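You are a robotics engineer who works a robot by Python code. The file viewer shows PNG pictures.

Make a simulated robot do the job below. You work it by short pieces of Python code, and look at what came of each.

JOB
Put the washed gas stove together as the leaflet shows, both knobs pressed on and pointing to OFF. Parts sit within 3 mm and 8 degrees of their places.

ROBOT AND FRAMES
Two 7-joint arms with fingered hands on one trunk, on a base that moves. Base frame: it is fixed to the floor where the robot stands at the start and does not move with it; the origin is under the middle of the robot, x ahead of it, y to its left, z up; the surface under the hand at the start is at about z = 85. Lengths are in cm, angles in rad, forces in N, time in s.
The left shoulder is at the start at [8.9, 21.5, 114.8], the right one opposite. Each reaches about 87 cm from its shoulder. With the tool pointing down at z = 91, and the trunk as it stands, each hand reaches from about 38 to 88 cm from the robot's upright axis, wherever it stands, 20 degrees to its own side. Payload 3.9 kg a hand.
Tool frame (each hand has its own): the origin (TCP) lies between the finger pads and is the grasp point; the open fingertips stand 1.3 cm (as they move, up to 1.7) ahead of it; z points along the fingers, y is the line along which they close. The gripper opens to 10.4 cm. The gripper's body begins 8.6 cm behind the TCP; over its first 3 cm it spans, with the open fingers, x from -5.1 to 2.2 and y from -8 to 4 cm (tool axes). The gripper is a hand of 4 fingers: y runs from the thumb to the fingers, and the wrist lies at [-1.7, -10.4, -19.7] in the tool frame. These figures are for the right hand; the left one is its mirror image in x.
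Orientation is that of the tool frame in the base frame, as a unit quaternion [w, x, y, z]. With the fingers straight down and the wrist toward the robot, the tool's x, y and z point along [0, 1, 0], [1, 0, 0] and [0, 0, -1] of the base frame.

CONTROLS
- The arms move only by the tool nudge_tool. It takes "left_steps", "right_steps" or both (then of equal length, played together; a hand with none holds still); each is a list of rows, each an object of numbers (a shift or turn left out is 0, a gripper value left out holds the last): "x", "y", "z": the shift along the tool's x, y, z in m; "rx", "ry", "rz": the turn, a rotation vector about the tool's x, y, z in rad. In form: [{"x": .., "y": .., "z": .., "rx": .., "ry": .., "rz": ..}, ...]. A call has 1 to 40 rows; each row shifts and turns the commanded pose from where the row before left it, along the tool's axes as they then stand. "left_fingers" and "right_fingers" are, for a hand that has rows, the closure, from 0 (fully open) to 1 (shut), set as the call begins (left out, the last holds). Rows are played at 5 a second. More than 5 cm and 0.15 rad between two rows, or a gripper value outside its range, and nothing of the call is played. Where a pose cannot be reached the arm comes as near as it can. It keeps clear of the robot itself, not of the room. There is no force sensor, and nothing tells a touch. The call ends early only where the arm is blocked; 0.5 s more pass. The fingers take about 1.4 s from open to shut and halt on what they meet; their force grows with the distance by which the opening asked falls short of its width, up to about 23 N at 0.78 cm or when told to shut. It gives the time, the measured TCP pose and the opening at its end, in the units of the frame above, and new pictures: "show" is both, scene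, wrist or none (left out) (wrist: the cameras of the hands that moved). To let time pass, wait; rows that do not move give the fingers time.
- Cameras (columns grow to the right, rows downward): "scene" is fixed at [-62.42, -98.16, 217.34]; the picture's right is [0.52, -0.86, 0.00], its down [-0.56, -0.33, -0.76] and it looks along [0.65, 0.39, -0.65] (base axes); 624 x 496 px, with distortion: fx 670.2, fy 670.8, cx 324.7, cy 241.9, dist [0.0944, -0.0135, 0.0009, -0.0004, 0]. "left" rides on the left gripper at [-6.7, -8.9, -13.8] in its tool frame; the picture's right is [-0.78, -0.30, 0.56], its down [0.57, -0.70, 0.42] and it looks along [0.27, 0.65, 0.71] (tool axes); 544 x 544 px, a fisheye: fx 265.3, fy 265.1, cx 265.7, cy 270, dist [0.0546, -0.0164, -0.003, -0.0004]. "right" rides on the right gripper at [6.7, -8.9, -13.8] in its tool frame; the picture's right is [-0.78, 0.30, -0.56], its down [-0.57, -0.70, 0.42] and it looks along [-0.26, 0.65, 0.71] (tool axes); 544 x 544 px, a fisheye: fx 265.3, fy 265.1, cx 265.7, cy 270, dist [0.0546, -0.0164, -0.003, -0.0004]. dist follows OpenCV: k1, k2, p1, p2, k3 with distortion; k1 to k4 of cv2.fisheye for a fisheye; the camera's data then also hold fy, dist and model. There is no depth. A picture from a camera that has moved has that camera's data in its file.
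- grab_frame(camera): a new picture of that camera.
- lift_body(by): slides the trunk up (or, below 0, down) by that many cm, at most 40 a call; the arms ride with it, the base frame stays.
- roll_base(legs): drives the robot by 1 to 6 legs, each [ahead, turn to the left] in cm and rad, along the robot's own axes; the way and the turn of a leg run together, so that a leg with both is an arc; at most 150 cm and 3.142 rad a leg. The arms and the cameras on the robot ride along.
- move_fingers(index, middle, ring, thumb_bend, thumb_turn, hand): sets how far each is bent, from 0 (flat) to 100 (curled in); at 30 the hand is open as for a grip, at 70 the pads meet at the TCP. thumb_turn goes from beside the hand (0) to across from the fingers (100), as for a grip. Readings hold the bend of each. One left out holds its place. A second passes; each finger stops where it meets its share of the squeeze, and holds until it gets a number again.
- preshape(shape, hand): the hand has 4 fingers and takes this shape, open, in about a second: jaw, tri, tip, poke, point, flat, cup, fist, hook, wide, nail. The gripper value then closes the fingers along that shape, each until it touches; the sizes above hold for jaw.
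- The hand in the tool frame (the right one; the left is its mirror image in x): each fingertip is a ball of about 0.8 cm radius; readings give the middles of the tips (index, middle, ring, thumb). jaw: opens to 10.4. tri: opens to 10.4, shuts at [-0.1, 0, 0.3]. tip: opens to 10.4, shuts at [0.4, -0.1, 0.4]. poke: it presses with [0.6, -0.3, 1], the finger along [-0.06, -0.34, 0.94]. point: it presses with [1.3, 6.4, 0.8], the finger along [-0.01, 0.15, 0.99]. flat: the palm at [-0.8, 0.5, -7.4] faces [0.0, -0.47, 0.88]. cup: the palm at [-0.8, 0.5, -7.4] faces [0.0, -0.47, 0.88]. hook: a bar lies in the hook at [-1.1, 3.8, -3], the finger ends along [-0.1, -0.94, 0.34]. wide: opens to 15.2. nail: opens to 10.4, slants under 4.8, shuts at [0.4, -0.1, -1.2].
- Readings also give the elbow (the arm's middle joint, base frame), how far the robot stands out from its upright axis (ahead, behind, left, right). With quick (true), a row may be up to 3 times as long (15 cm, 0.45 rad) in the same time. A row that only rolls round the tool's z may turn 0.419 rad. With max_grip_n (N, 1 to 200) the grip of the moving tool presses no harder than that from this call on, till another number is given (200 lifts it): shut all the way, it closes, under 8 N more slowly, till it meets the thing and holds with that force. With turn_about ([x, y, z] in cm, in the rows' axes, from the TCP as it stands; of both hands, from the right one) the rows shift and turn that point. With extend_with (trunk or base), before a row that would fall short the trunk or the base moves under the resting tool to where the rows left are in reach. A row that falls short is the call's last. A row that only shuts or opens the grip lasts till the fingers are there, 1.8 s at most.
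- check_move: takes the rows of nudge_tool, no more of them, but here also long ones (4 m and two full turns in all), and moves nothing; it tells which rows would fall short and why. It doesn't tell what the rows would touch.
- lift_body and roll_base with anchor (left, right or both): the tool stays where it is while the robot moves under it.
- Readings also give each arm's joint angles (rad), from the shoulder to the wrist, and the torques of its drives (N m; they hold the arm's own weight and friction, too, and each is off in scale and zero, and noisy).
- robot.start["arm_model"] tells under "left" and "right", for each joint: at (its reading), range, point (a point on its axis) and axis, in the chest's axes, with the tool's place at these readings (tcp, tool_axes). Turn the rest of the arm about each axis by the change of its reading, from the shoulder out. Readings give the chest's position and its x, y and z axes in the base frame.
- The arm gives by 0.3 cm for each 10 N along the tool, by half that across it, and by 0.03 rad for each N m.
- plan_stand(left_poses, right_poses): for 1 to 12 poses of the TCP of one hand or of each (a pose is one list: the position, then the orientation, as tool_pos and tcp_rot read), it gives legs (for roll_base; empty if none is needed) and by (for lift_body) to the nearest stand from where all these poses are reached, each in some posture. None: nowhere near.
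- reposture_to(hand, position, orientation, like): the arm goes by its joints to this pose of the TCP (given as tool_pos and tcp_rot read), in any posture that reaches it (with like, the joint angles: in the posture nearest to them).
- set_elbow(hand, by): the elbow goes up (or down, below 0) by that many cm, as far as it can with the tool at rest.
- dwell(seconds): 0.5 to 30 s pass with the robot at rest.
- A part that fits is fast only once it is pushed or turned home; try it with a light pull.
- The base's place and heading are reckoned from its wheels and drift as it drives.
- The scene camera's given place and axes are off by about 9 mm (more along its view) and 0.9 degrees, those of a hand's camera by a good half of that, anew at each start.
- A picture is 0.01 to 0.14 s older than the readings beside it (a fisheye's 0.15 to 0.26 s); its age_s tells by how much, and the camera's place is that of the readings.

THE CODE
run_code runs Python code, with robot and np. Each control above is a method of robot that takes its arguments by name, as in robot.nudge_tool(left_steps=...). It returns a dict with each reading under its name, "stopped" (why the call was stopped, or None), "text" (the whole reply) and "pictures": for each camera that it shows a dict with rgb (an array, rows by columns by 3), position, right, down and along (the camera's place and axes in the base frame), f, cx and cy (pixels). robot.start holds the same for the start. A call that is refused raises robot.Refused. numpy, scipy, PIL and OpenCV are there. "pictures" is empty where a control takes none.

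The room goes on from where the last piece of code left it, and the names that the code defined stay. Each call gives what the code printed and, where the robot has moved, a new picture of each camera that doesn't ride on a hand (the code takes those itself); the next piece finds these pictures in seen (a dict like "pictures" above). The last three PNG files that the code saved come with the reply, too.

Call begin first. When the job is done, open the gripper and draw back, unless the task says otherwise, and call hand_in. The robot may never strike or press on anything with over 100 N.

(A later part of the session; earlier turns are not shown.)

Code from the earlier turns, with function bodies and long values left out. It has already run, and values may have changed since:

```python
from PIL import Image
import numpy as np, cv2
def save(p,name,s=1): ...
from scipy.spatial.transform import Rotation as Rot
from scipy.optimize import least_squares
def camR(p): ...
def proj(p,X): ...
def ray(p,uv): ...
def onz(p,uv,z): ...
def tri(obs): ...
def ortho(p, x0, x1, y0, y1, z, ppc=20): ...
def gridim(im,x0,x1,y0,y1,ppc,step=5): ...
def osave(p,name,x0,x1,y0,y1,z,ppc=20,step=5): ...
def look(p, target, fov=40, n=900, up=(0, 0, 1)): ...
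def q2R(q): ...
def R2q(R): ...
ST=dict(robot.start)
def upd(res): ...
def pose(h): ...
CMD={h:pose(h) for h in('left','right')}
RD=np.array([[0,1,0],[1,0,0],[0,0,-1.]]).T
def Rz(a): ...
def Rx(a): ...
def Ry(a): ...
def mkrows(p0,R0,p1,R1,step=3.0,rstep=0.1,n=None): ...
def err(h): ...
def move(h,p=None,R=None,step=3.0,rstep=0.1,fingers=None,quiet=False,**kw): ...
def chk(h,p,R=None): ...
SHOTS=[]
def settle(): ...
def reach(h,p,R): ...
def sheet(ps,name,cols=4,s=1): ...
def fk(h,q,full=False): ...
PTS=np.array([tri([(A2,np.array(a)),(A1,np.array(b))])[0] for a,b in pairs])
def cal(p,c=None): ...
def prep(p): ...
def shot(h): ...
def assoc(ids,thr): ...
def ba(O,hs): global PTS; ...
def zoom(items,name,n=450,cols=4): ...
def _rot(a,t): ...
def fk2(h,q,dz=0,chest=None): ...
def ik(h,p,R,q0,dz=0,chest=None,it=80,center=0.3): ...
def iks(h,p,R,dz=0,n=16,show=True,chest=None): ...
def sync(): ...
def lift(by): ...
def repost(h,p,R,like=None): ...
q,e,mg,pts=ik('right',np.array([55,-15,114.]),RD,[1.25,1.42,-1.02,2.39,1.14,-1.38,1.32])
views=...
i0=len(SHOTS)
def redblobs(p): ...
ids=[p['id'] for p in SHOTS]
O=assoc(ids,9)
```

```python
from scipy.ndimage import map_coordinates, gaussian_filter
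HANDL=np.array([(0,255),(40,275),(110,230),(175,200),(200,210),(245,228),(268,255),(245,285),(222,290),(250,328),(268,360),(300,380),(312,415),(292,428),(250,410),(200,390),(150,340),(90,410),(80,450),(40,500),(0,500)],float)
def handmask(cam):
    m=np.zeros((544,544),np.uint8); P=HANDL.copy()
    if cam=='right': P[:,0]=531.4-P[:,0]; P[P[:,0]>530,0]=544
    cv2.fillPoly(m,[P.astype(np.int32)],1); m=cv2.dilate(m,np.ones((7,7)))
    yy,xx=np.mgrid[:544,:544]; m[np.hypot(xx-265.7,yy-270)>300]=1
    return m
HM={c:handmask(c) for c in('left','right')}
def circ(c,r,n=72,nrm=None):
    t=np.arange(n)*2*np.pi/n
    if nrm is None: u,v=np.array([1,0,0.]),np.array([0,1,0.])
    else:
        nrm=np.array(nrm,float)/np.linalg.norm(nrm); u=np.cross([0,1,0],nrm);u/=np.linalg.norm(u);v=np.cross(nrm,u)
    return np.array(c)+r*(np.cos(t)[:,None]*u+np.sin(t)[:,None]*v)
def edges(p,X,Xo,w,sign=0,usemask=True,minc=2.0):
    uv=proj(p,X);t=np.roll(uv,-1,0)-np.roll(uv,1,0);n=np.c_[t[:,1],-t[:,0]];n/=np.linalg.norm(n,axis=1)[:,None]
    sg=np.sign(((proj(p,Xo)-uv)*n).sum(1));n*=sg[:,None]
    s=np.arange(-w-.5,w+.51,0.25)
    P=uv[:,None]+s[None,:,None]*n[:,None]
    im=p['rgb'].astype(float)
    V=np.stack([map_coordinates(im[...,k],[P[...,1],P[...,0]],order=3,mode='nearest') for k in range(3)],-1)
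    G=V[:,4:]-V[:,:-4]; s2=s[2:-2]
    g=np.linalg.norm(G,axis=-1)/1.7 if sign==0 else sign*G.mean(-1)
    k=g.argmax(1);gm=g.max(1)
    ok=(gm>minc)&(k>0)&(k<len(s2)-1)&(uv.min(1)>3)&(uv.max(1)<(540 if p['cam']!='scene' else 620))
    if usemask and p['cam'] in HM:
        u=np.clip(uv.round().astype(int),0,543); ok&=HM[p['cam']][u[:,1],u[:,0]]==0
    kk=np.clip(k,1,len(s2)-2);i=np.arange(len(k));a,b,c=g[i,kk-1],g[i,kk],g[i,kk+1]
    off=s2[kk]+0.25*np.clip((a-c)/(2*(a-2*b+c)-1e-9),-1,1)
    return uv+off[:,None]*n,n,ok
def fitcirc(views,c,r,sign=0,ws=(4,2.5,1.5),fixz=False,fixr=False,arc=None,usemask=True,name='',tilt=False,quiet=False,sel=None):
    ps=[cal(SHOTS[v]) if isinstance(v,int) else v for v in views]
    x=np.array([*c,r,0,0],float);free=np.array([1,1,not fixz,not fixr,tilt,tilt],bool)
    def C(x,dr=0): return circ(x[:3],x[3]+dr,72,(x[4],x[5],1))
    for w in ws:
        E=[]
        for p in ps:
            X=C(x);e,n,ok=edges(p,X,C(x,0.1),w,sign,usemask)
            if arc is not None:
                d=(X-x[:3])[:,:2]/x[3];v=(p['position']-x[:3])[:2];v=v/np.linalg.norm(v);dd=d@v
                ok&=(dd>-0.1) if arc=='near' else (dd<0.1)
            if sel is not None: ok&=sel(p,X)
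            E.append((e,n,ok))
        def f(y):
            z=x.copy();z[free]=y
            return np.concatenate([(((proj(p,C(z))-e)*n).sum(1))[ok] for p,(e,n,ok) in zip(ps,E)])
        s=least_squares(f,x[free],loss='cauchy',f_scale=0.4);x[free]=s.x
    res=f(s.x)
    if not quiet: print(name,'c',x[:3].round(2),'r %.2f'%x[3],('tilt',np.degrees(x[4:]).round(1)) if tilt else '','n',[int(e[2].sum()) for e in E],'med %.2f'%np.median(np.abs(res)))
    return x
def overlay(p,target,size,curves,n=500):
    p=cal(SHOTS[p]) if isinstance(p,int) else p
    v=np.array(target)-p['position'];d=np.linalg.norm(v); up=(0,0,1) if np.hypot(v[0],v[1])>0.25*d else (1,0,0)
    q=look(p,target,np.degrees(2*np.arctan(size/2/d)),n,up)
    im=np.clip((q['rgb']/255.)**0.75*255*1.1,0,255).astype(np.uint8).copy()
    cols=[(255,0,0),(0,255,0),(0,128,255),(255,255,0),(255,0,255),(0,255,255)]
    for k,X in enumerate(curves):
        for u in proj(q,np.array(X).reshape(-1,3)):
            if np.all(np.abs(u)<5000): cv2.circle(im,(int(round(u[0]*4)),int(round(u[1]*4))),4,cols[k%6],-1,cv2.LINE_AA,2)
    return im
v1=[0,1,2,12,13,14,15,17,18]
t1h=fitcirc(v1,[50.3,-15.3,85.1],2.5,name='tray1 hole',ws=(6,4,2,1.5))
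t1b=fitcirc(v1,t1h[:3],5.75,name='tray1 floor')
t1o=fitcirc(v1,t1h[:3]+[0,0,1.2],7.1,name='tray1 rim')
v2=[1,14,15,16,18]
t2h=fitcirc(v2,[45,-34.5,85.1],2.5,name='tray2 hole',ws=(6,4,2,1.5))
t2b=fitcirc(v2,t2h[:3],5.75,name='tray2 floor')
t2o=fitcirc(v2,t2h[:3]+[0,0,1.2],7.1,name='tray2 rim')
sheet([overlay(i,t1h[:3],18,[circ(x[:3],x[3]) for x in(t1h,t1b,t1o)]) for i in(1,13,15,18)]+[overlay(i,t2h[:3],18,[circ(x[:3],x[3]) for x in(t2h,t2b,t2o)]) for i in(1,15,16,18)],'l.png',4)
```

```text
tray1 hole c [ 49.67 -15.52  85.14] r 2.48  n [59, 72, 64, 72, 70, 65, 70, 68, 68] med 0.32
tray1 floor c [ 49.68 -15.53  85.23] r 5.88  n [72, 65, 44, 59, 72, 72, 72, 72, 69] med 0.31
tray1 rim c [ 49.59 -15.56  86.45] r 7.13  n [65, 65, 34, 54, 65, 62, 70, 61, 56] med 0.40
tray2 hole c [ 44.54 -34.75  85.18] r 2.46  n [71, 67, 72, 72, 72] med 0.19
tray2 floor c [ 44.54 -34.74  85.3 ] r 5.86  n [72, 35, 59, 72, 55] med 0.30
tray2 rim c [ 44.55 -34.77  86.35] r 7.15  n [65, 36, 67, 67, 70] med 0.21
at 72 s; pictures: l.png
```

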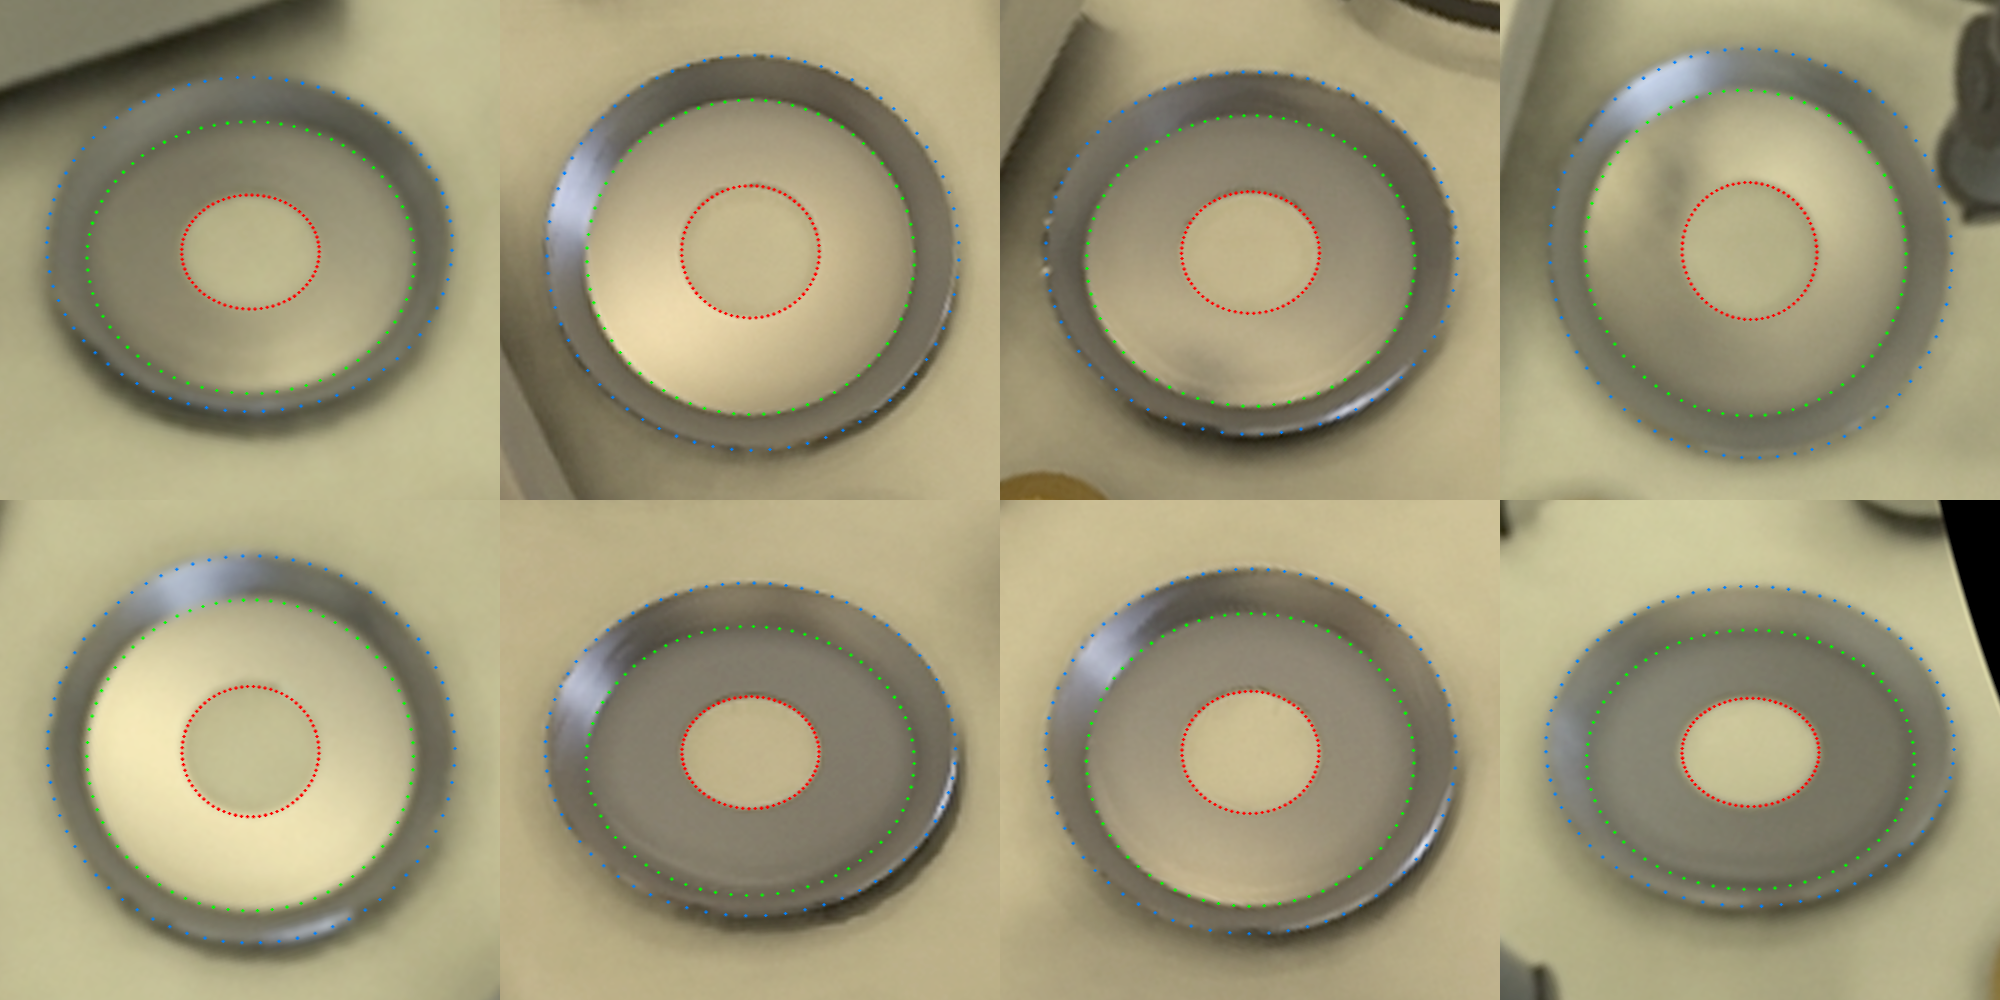

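```python
vR=[2,3,5,6,11,12,14,18,19,26]; vL=[3,5,8,9,10,19,20,23,24]
cRi=fitcirc(vR,[51.8,6.1,94.0],1.35,name='R bore',sign=1,ws=(3,2,1.5))
cRo=fitcirc(vR,cRi[:3],2.3,name='R collar',ws=(2,1.5,1.2),fixz=True)
cLi=fitcirc(vL,[60.0,36.1,94.0],1.7,name='L bore',sign=1,ws=(3,2,1.5))
cLo=fitcirc(vL,cLi[:3],2.3,name='L collar',ws=(2,1.5,1.2),fixz=True)
sheet([overlay(i,cRi[:3],8,[circ(x[:3],x[3],36) for x in(cRi,cRo)]+[circ([*cRi[:2],92.5],cRo[3],36)]) for i in(5,6,14,26)]+[overlay(i,cLi[:3],8,[circ(x[:3],x[3],36) for x in(cLi,cLo)]+[circ([*cLi[:2],92.5],cLo[3],36)]) for i in(5,8,9,20)],'l.png',4)
```

```text
R bore c [51.86  6.13 94.09] r 1.38  n [72, 63, 49, 65, 72, 72, 62, 65, 71, 72] med 0.39
R collar c [51.87  6.16 94.09] r 2.25  n [54, 43, 30, 22, 67, 59, 43, 47, 53, 63] med 0.41
L bore c [59.98 36.   94.06] r 1.76  n [65, 71, 69, 62, 42, 72, 72, 72, 72] med 0.41
L collar c [59.84 35.91 94.06] r 2.18  n [56, 35, 61, 48, 30, 22, 17, 23, 14] med 0.43
at 72 s; pictures: l.png
```

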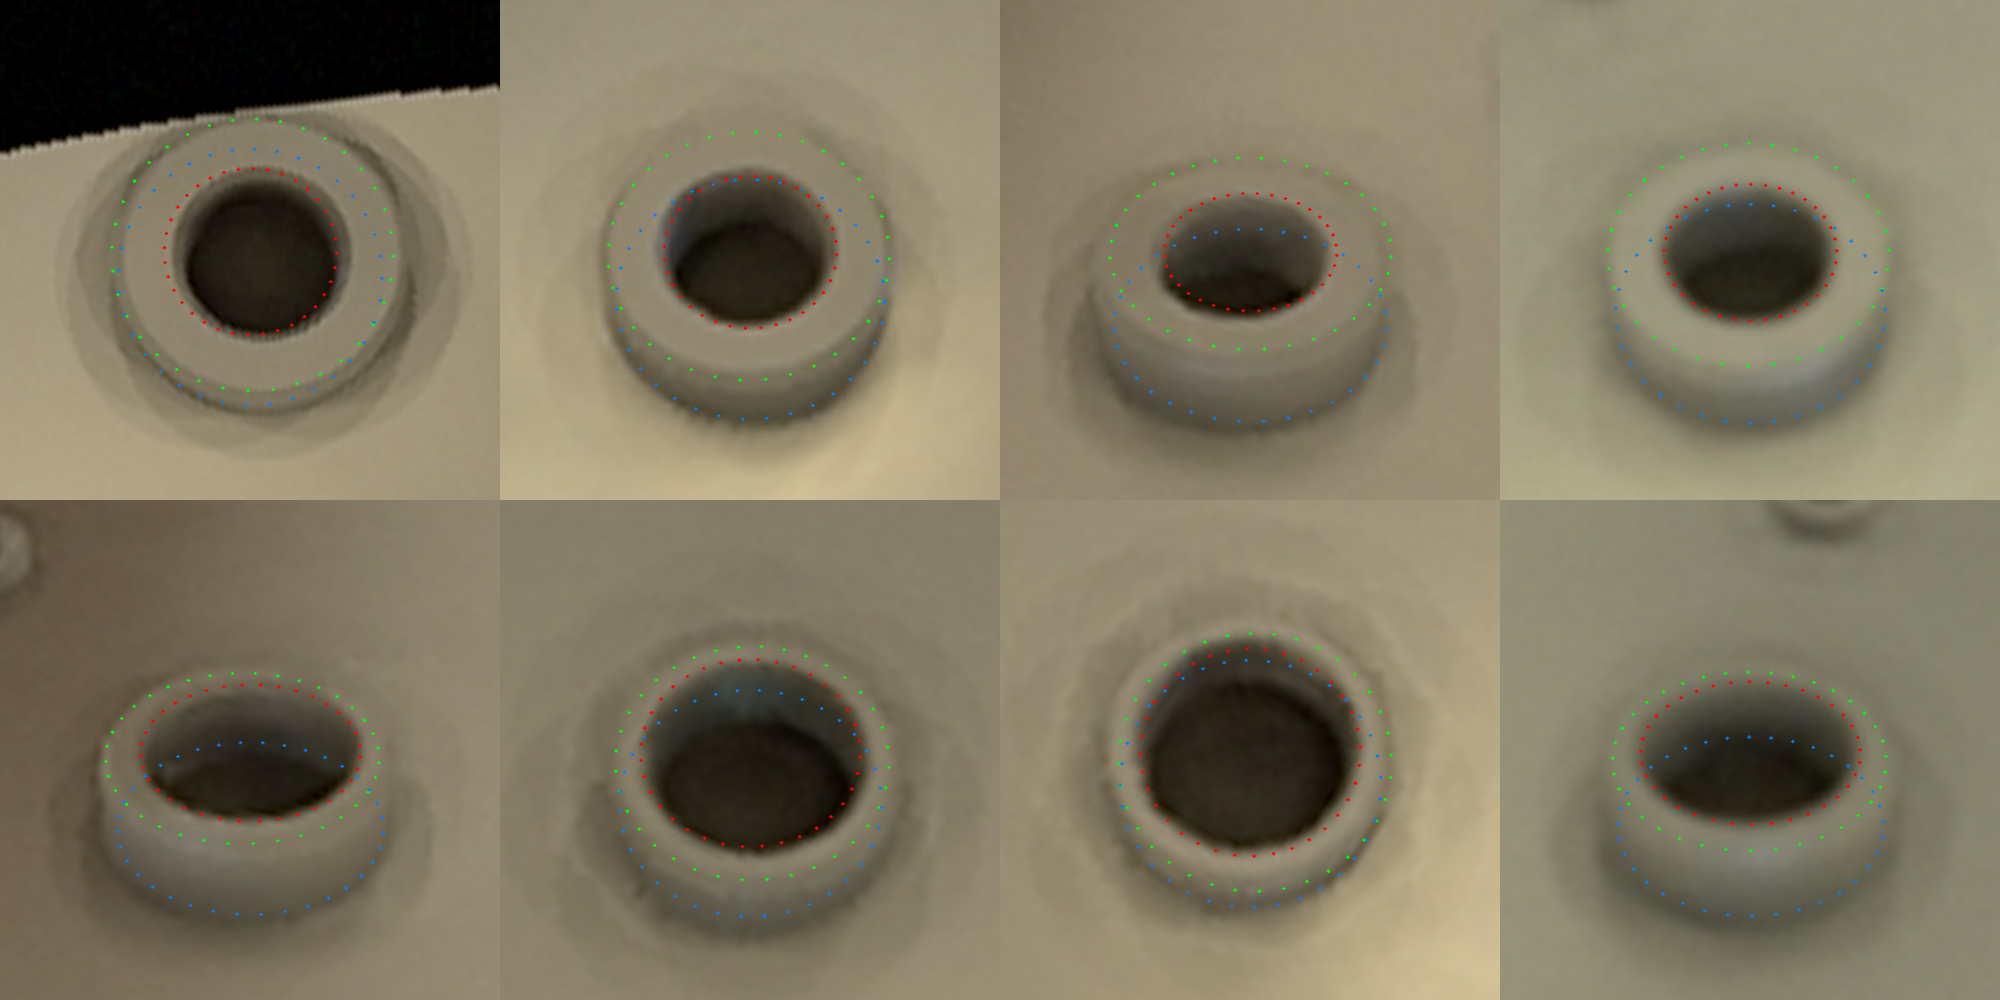

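```python
def fing(h,v,**kw):
    r=upd(robot.nudge_tool(**{h+'_steps':[{}],h+'_fingers':float(v)},**kw)); return r
def tips(h): return np.array(ST[h+'_fingertips'])
def hs(h): print(h,ST[h+'_shape'],'w',ST[h+'_gripper_width'],'bend',ST[h+'_bend'],tips(h).round(2).tolist())
move('right',[52,-22,106],RD)
upd(robot.preshape(shape='wide',hand='right'));hs('right');a=shot('right');save(a,'r.png',2)
for v in(0.05,0.1,0.2,0.3,0.5,0.7):
    fing('right',v);hs('right')
fing('right',0);hs('right')
for b in(10,5,0):
    upd(robot.move_fingers(index=b,middle=b,ring=b,thumb_bend=b,hand='right'));hs('right')
```

```text
right at [ 52.19 -21.96 106.21] err [0.19 0.04 0.21] [0.162 0.162 0.162] w 10.39
right wide w 14.92 bend [14.0, 17.0, 16.0, 0.0, 96.0] [[1.44, 8.23, -1.36], [-1.15, 8.11, -1.1], [-3.71, 7.95, -1.32], [-0.01, -8.28, -1.42]]
right wide w 14.41 bend [18.0, 18.0, 15.0, 0.0, 96.0] [[1.41, 7.8, -0.97], [-1.03, 8.03, -1.01], [-3.68, 8.03, -1.32], [-0.01, -7.98, -1.11]]
right wide w 13.74 bend [22.0, 21.0, 19.0, 0.0, 97.0] [[1.41, 7.29, -0.68], [-1.09, 7.6, -0.69], [-3.58, 7.56, -0.96], [-0.05, -7.19, -0.59]]
right wide w 12.24 bend [26.0, 25.0, 25.0, 0.0, 97.0] [[1.27, 6.71, -0.15], [-1.04, 6.82, -0.07], [-3.65, 6.82, -0.43], [-0.01, -6.78, -0.46]]
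right wide w 10.6 bend [32.0, 29.0, 29.0, 37.0, 97.0] [[1.11, 5.64, 0.41], [-1.06, 6.03, 0.27], [-3.54, 6.05, -0.06], [0.05, -6.14, 0.03]]
right wide w 7.25 bend [42.0, 41.0, 40.0, 44.0, 99.0] [[1.17, 4.26, 0.49], [-1.03, 4.6, 0.46], [-3.4, 4.54, -0.03], [0.03, -4.14, 0.32]]
right wide w 4.36 bend [53.0, 52.0, 53.0, 53.0, 100.0] [[0.82, 3.05, 0.44], [-1.06, 3.01, 0.44], [-3.15, 3.09, 0.01], [-0.01, -3.02, 0.28]]
right wide w 15.19 bend [14.0, 16.0, 13.0, 0.0, 96.0] [[1.56, 8.32, -1.39], [-1.18, 8.37, -1.37], [-3.65, 8.29, -1.69], [0.02, -8.38, -1.4]]
right fingers w 14.12 bend [13.0, 18.0, 12.0, 15.0, 96.0] [[1.55, 8.25, -1.14], [-1.06, 7.93, -0.26], [-3.72, 8.29, -1.27], [0.23, -7.34, -0.44]]
right fingers w 14.93 bend [5.0, 6.0, 5.0, 15.0, 96.0] [[1.62, 8.95, -1.77], [-1.1, 9.8, -1.2], [-3.88, 9.24, -1.8], [0.11, -7.19, -0.4]]
right fingers w 15.83 bend [0.0, 0.0, 0.0, 4.0, 96.0] [[1.69, 9.44, -2.47], [-1.07, 10.55, -1.96], [-3.8, 9.74, -2.37], [0.08, -7.72, -0.57]]
at 87 s; pictures: scene, r.png
```

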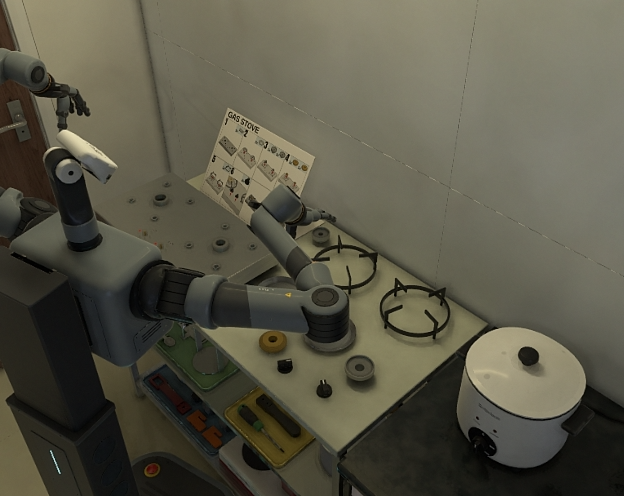

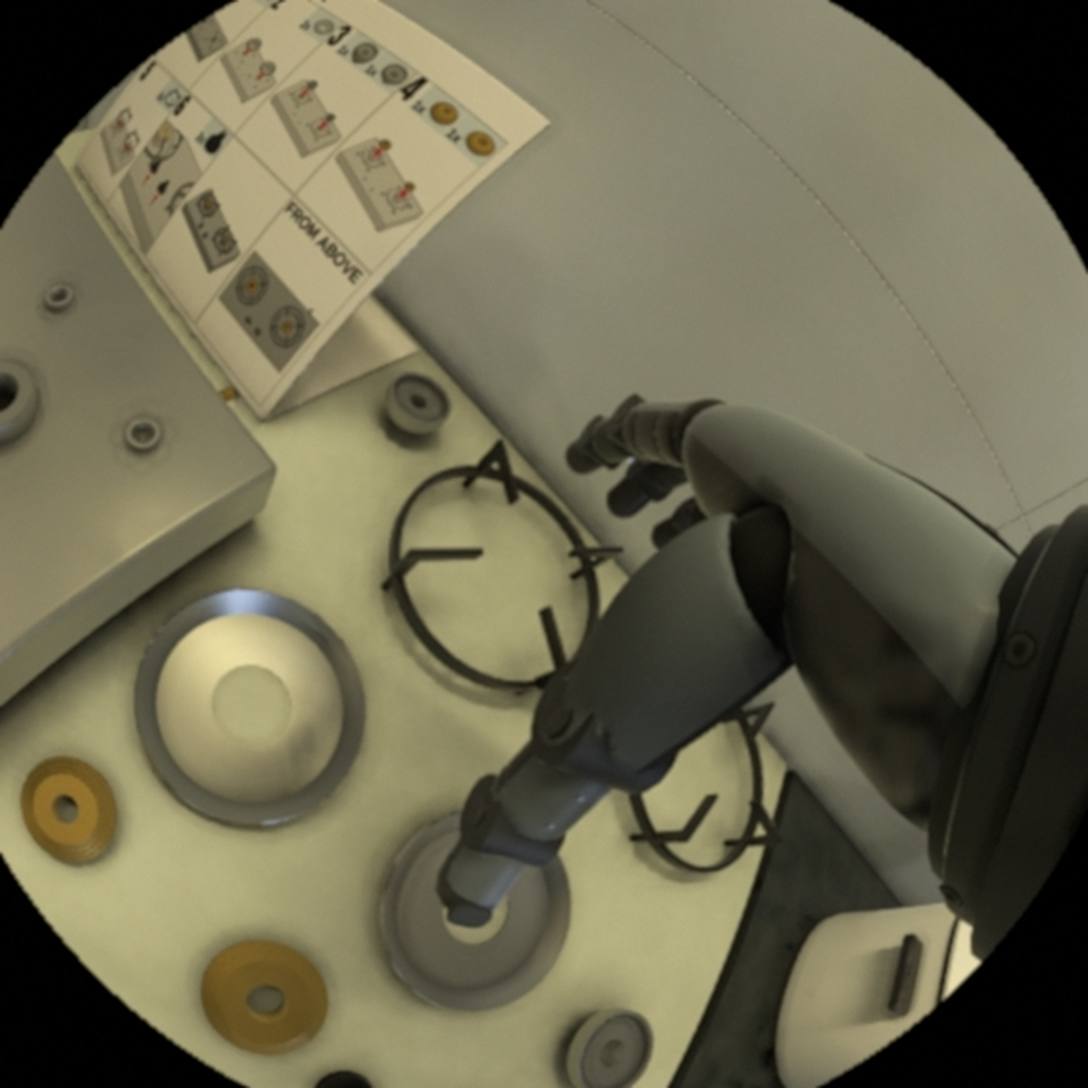

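```python
upd(robot.preshape(shape='wide',hand='right'));fing('right',0);hs('right')
move('right',[50,-26,98],RD)
for p,R in [([48,25,110],Rz(0)@RD),([52,8,104],Rz(-15)@Rx(-25)@RD)]:
    ok,t=reach('left',p,R); print(t)
    if ok: move('left',p,R)
settle();a=shot('left');print(ST['left_joint angles'])
save(a,'l.png',2)
tp,tR=pose('right');T=tp+tips('right')@tR.T
Image.fromarray(overlay(a,tp+[0,0,4],28,[T],1000)).save('l2.png')
```

```text
right wide w 15.17 bend [14.0, 16.0, 13.0, 0.0, 96.0] [[1.47, 8.32, -1.43], [-1.16, 8.44, -1.38], [-3.8, 8.36, -1.73], [0.03, -8.34, -1.4]]
right at [ 50.13 -26.09  98.16] err [ 0.13 -0.09  0.16] [0.    0.    0.162] w 15.17
every row is in reach
left fingertips at the last pose, as now bent (base frame): [[53.9, 23.9, 109.9], [54.0, 26.2, 109.8], [54.0, 28.6, 110.2], [42.0, 25.1, 110.1]]
left at [ 47.91  24.96 110.09] err [-0.09 -0.04  0.09] [-0.162  0.     0.243] w 10.37
every row is in reach
left fingertips at the last pose, as now bent (base frame): [[57.4, 5.4, 104.4], [58.0, 7.4, 103.3], [58.6, 9.6, 102.7], [46.2, 9.6, 104.1]]
left at [ 52.03   8.11 104.11] err [0.03 0.11 0.11] [ 0.028 -0.094 -0.045] w 10.37
[0.887, 1.312, -0.845, 1.955, -1.674, 0.827, -2.433]
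at 94 s; pictures: scene, l.png, l2.png
```

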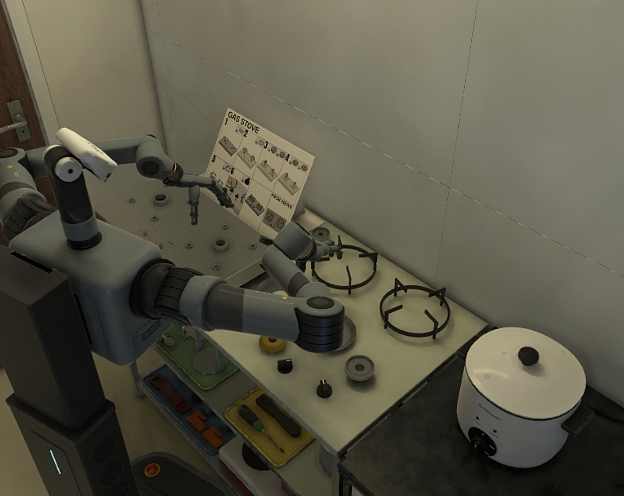

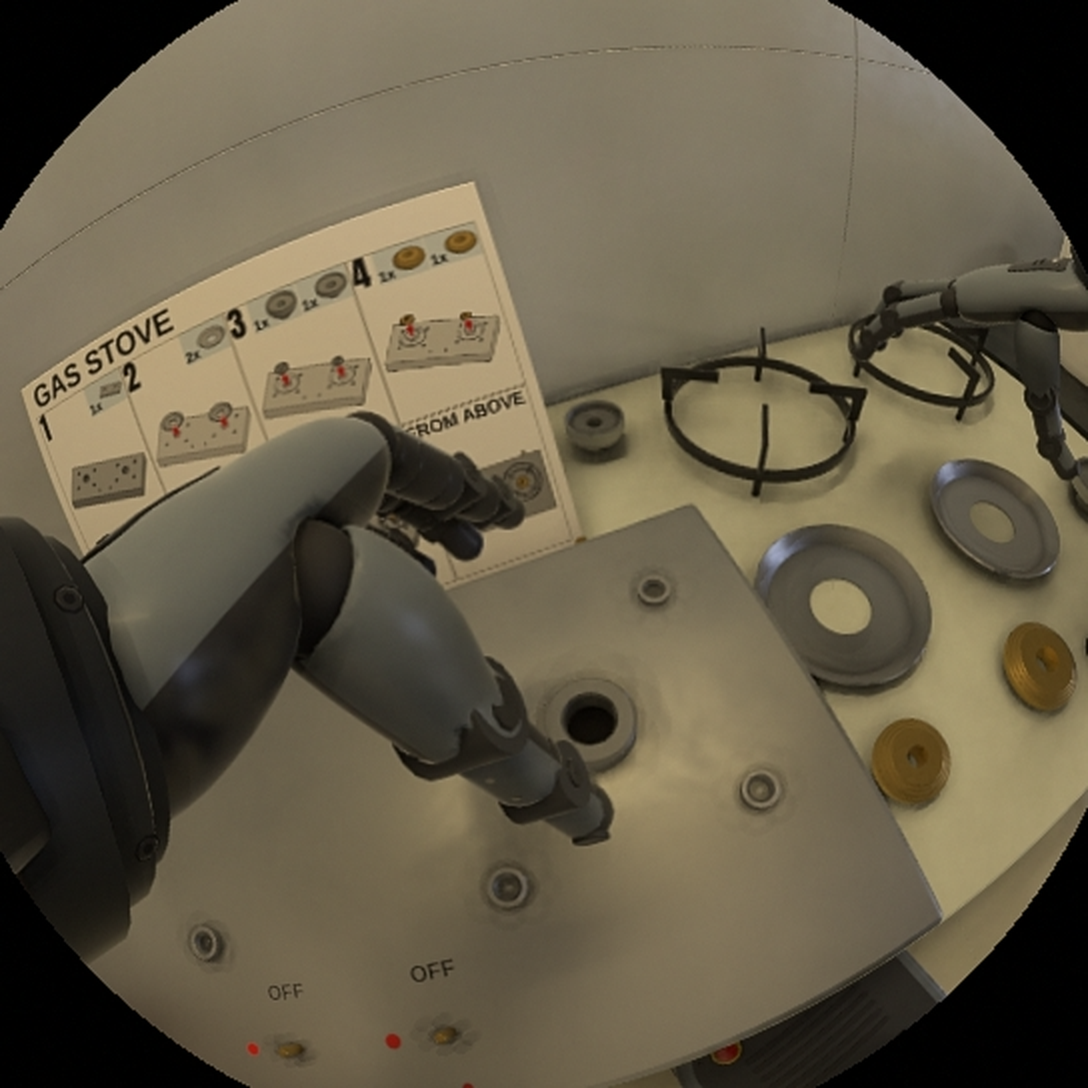

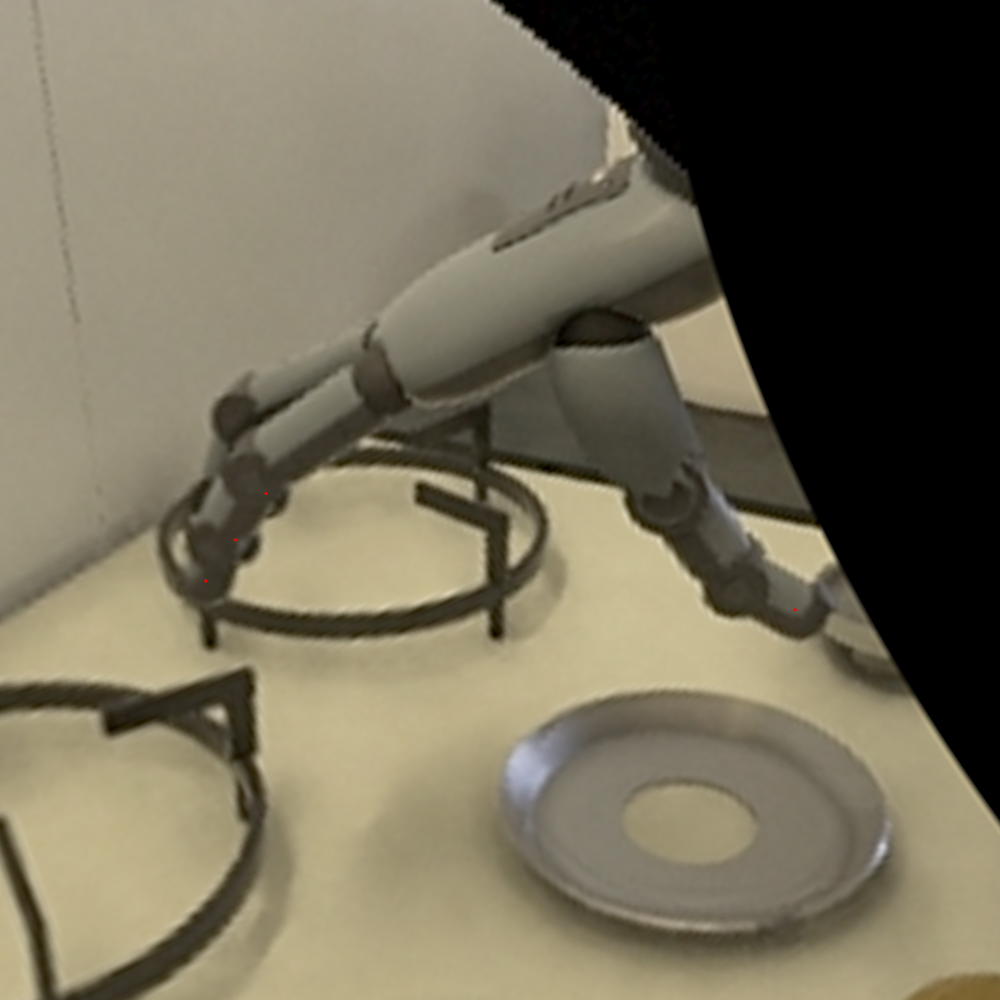

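```python
move('right',[56,-20,99],RD)
ims=[]
def sv(txt=''):
    settle();a=shot('left');tp,tR=pose('right');T=tp+tips('right')@tR.T
    im=overlay(a,tp+[0,0,3],25,[T],600);cv2.putText(im,txt,(10,30),0,0.8,(255,0,0),2);ims.append(im);hs('right')
fing('right',0.06);sv('wide .06')
fing('right',0.12);sv('wide .12')
for b,t in((0,0),(5,10),(10,20),(30,30)):
    upd(robot.move_fingers(index=b,middle=b+4,ring=b,thumb_bend=t,hand='right'));sv(f'{b} {t}')
sheet(ims,'l.png',3)
```

```text
right at [ 56.14 -20.    99.09] err [0.14 0.   0.09] [0.081 0.081 0.162] w 15.17
right wide w 14.39 bend [18.0, 18.0, 16.0, 0.0, 97.0] [[1.42, 7.75, -1.0], [-1.13, 7.97, -0.99], [-3.69, 7.89, -1.31], [0.01, -7.96, -1.25]]
right wide w 13.51 bend [22.0, 22.0, 20.0, 0.0, 97.0] [[1.33, 7.28, -0.66], [-1.19, 7.45, -0.63], [-3.62, 7.38, -0.93], [-0.05, -7.61, -0.54]]
right fingers w 15.96 bend [0.0, 7.0, 1.0, 1.0, 97.0] [[1.73, 9.53, -2.38], [-1.14, 9.73, -1.21], [-3.97, 9.57, -2.31], [0.0, -7.69, -0.69]]
right fingers w 15.1 bend [5.0, 9.0, 5.0, 15.0, 96.0] [[1.55, 9.12, -1.84], [-1.08, 9.45, -1.02], [-3.86, 9.18, -1.81], [-0.02, -7.42, -0.51]]
right fingers w 13.86 bend [10.0, 14.0, 10.0, 23.0, 97.0] [[1.5, 8.4, -1.17], [-1.12, 8.69, -0.46], [-3.73, 8.67, -1.42], [-0.04, -6.79, -0.19]]
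right fingers w 10.43 bend [31.0, 34.0, 30.0, 35.0, 97.0] [[1.11, 5.82, 0.37], [-1.12, 5.49, 0.43], [-3.5, 5.99, 0.03], [0.07, -6.01, 0.15]]
at 105 s; pictures: scene, l.png
```

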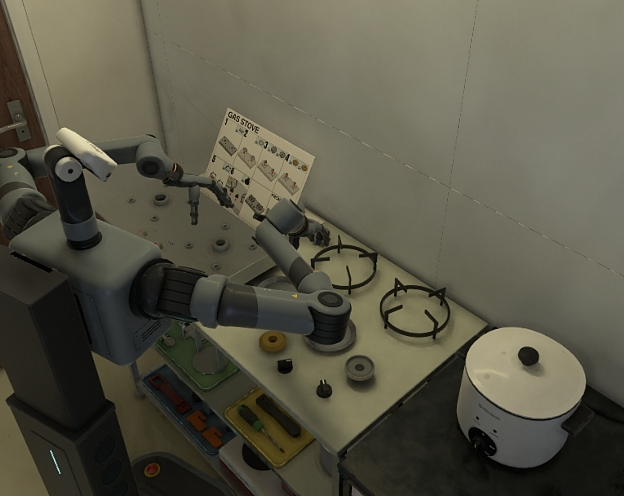

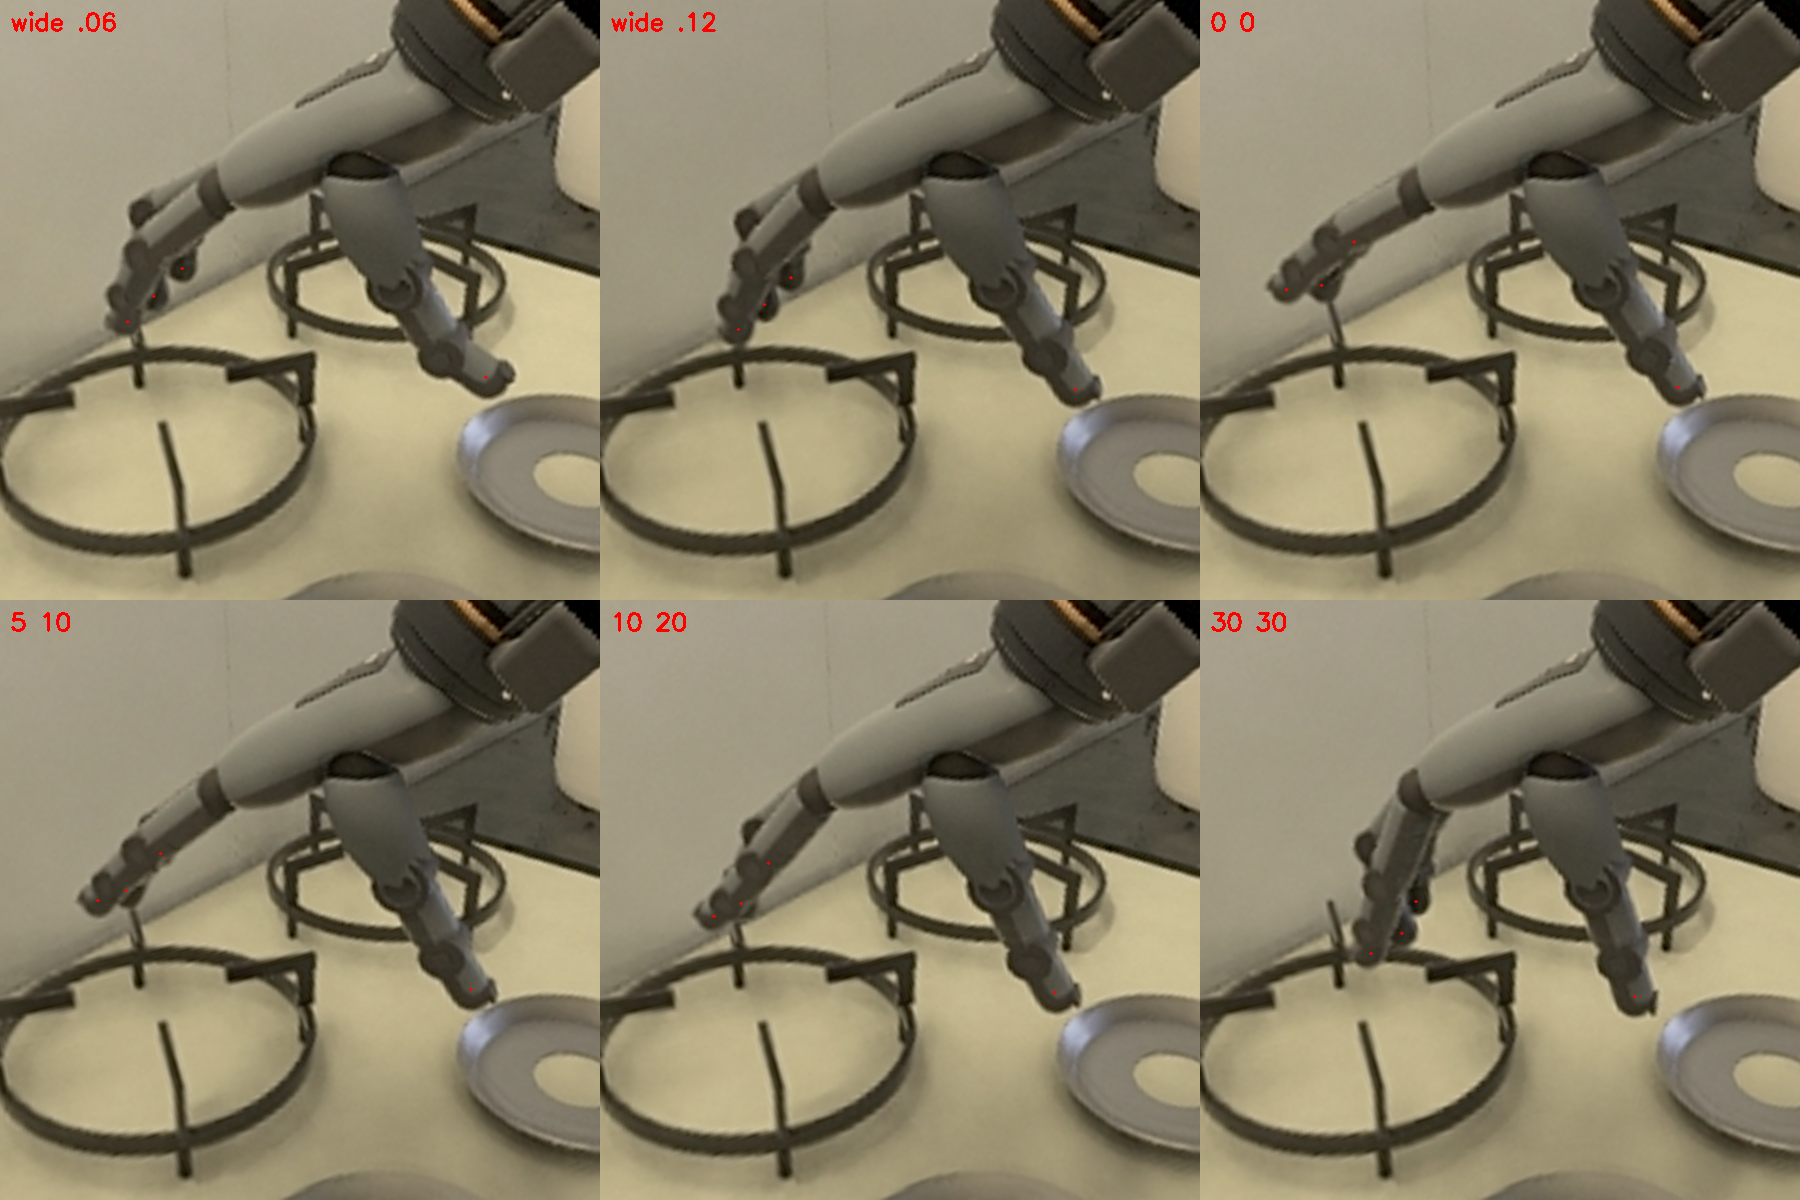

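```python
def planeview(p,o,u,v,size,n=600):
    s=(np.arange(n)+.5-n/2)*size/n
    X=np.array(o)+s[None,:,None]*np.array(u)+s[:,None,None]*np.array(v)
    uv=proj(p,X).astype(np.float32)
    im=cv2.remap(p['rgb'].astype(np.uint8),uv[...,0],uv[...,1],cv2.INTER_CUBIC)
    im=np.clip((im/255.)**0.75*255*1.1,0,255).astype(np.uint8).copy()
    return im
ims=[]
def sv2(txt='',size=24):
    settle();a=shot('left');tp,tR=pose('right');T=tips('right')
    im=planeview(a,tp+tR@[0.5,0,-4],-tR[:,1],tR[:,2],size,800)
    for t in T[[0,3]]:
        c=(int(400-t[1]*800/size),int(400+(t[2]+4)*800/size)); cv2.circle(im,c,int(0.8*800/size),(255,0,0),1)
    cv2.putText(im,txt,(10,30),0,0.8,(255,0,0),2);ims.append(im);hs('right')
move('right',[54,-18,104],RD)
upd(robot.preshape(shape='wide',hand='right'));fing('right',0);sv2('wide')
upd(robot.move_fingers(thumb_bend=0,hand='right'));sv2('thumb0')
upd(robot.move_fingers(thumb_bend=15,hand='right'));sv2('thumb15')
upd(robot.move_fingers(index=7,middle=12,ring=7,thumb_bend=22,hand='right'));sv2('7 22')
sheet(ims,'l.png',2)
```

```text
right at [ 54.09 -17.99 103.98] err [ 0.09  0.01 -0.02] [-0.081  0.081  0.162] w 10.43
right wide w 15.02 bend [13.0, 16.0, 12.0, 0.0, 96.0] [[1.55, 8.23, -1.46], [-1.13, 8.37, -1.3], [-3.73, 8.39, -1.69], [-0.01, -8.33, -1.34]]
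right fingers w 14.62 bend [13.0, 16.0, 12.0, 4.0, 96.0] [[1.55, 8.23, -1.46], [-1.13, 8.37, -1.3], [-3.73, 8.39, -1.69], [0.1, -7.82, -0.68]]
right fingers w 14.03 bend [13.0, 16.0, 12.0, 20.0, 96.0] [[1.55, 8.23, -1.46], [-1.13, 8.37, -1.3], [-3.73, 8.39, -1.69], [0.17, -7.11, -0.25]]
right fingers w 14.23 bend [5.0, 14.0, 7.0, 21.0, 96.0] [[1.62, 8.85, -1.65], [-1.11, 8.76, -0.55], [-3.84, 8.9, -1.57], [0.26, -6.68, -0.08]]
at 113 s; pictures: scene, l.png
```

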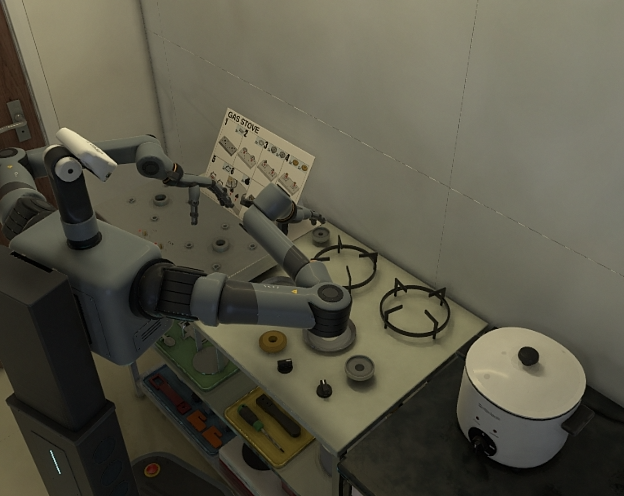

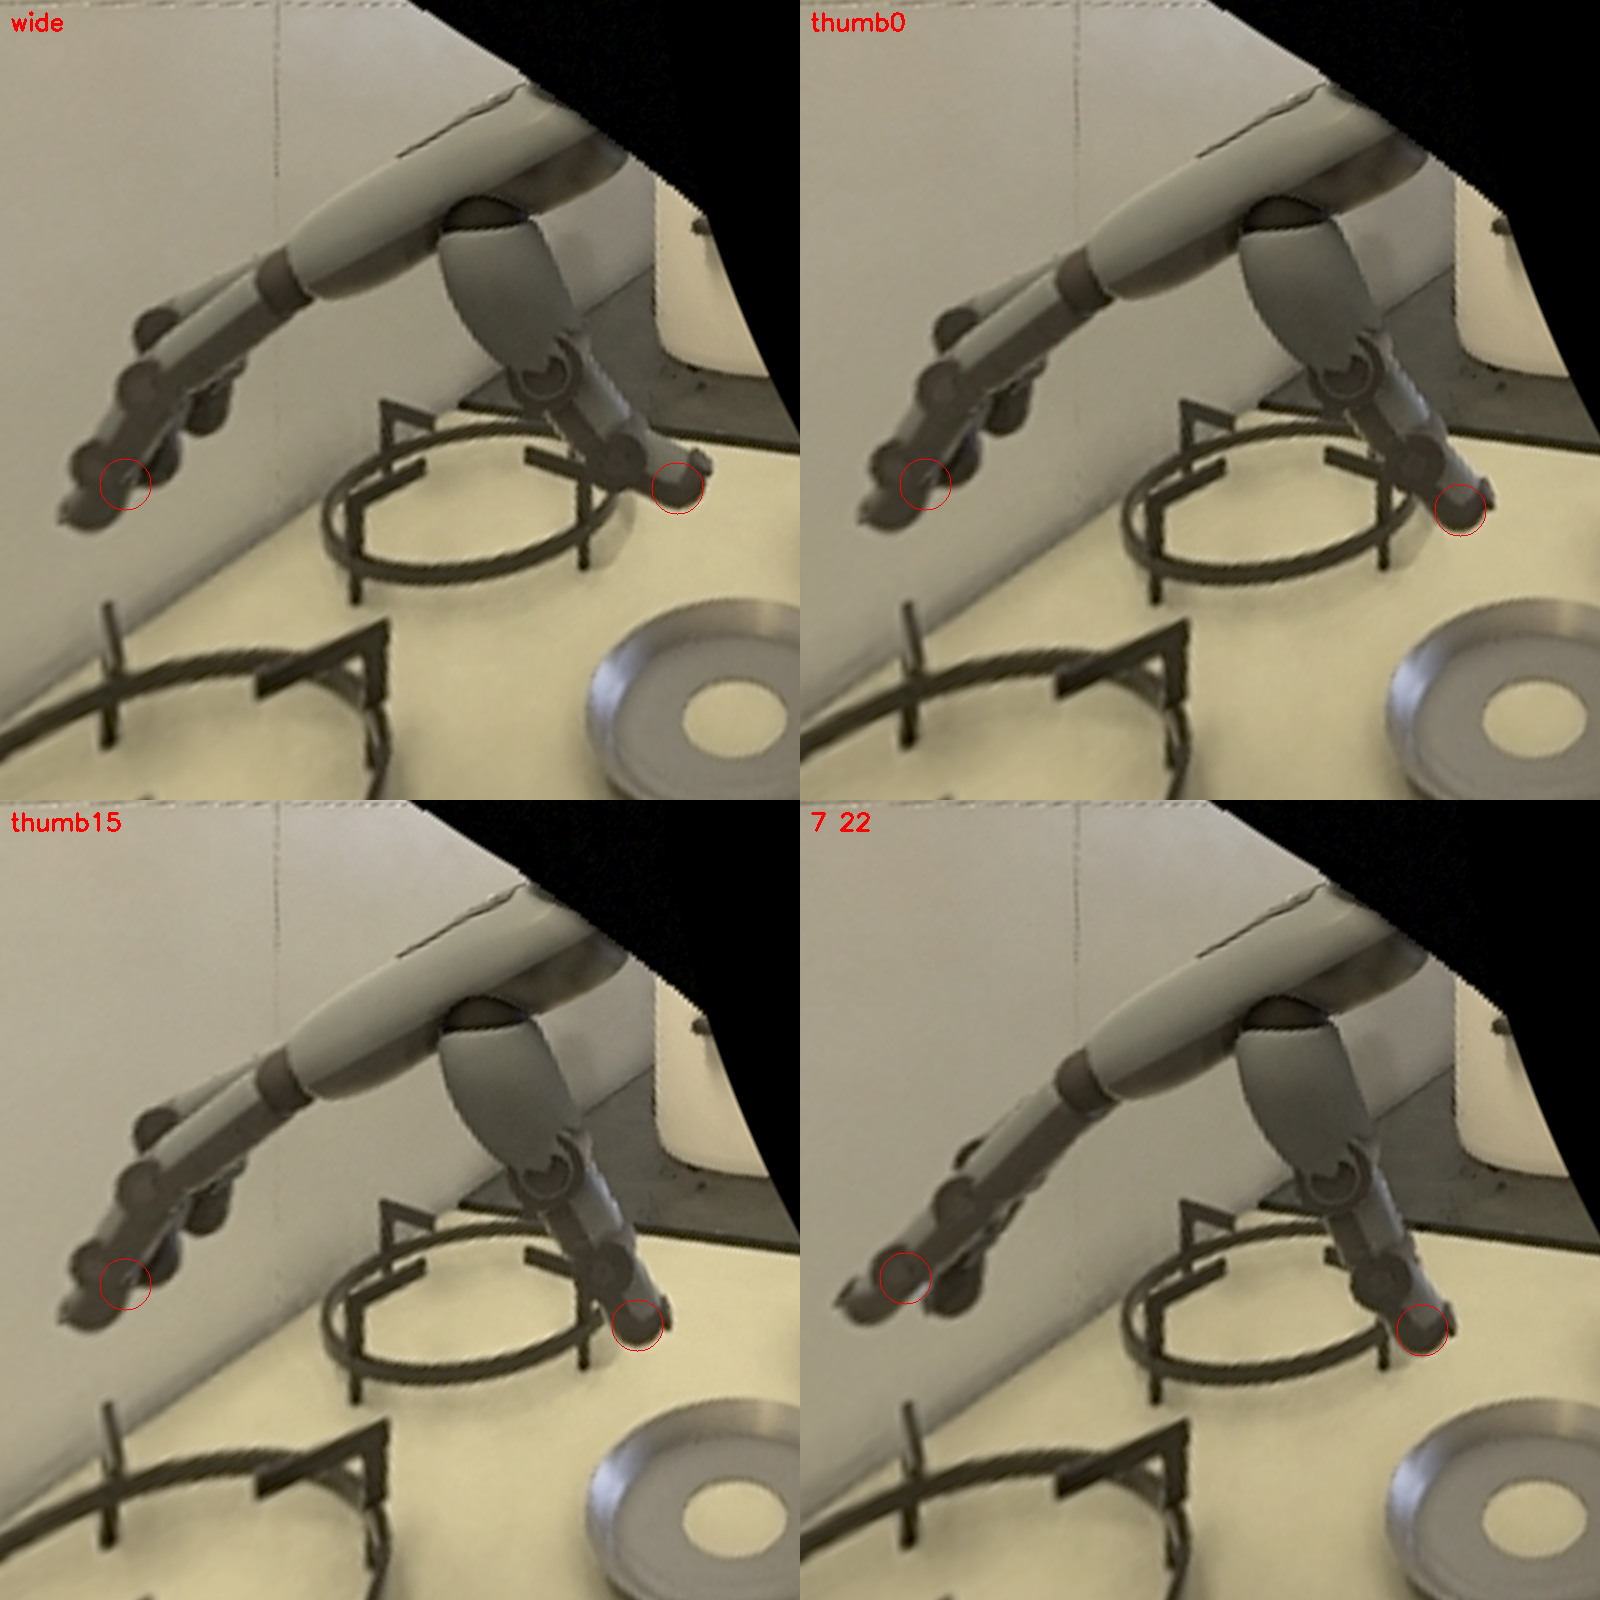

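```python
ZT=85.05
upd(robot.preshape(shape='wide',hand='right'));fing('right',0,max_grip_n=7)
upd(robot.move_fingers(thumb_bend=0,middle=2,hand='right'));hs('right')
def tipsW(h):
    p,R=pose(h); return p+tips(h)@R.T
def tray_pose(h,c,yaw,zf=0.9,zth=1.1):
    T=tips(h).copy(); T[3]=[T[3,0],-7.15,-0.28]
    # tool-frame 'up' such that index/ring are zf high and thumb zth
    A=np.c_[T[[0,2,3]][:,:2],np.ones(3)]; b=T[[0,2,3],2]+np.array([zf,zf,zth])
    k=np.linalg.solve(A,b)   # table plane: z = k0 x + k1 y + k2
    n=np.array([-k[0],-k[1],1]);n/=np.linalg.norm(n)
    Rt=Rot.align_vectors([[0,0,1]],[n])[0].as_matrix()
    R=Rz(yaw)@RD@Rt
    m=(T[0,:2]+T[2,:2])/2; d=T[0,:2]-T[2,:2]; nn=np.array([d[1],-d[0]]);nn/=np.linalg.norm(nn); nn*=-np.sign(nn[1])
    cc=m+nn*np.sqrt((7.95+0.25)**2-(d@d)/4)
    ct=np.array([cc[0],cc[1],k[0]*cc[0]+k[1]*cc[1]+k[2]])
    return np.array(c)-R@ct,R,ct
pG,RG,ct=tray_pose('right',[44.55,-34.76,ZT],-10);print(pG,ct,np.degrees(Rot.from_matrix(RD.T@Rz(10)@RG).as_rotvec()))
print(reach('right',pG,RG)[1])
move('right',pG+[0,0,10],RG);move('right',pG+[0,0,3],RG,step=1.5)
move('left',[50,-4,104],Rz(-15)@Rx(-25)@RD)
settle();a=shot('left');b=shot('right');print(tipsW('right'),ST['right_joint angles'])
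def below(T,z): 
    T=T.copy();T[:,2]=z;return T
def both(target,size,curves,name='v.png',n=800):
    a=shot('left');b=shot('right')
    sheet([overlay(a,target,size,curves,n),overlay(b,target,size,curves,n)],name,2); return a,b
T=tipsW('right')
a,b=both([44.55,-34.76,87],24,[T,circ(t2o[:3],t2o[3]),np.concatenate([circ([t[0],t[1],86.3],0.8,16) for t in T])])
```

```text
right fingers w 14.34 bend [14.0, 17.0, 12.0, 8.0, 96.0] [[1.49, 8.14, -1.46], [-1.1, 8.1, -0.74], [-3.66, 8.35, -1.66], [0.06, -7.56, -0.59]]
[ 44.342 -33.303  85.198] [-1.402  0.467  0.056] [5.341 2.    0.   ]
every row is in reach
right fingertips at the last pose, as now bent (base frame): [[52.8, -33.3, 85.9], [52.2, -35.8, 85.2], [52.1, -38.4, 86.0], [37.0, -31.9, 86.6]]
right at [ 44.36 -33.46  95.24] err [ 0.018 -0.157  0.042] [ 0.052 -0.044  0.004] w 14.35
right at [ 44.49 -33.42  88.35] err [ 0.148 -0.117  0.152] [-0.022  0.044  0.01 ] w 14.5
left at [ 50.06  -3.71 104.02] err [0.06 0.29 0.02] [-0.057 -0.127  0.132] w 10.37
[[ 52.79  -33.21   89.121]
 [ 53.376 -35.884  88.503]
 [ 52.112 -38.324  89.123]
 [ 37.244 -31.878  89.703]] [0.157, 1.761, -0.829, 2.34, 0.524, -0.742, 1.485]
at 121 s; pictures: scene, v.png
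```

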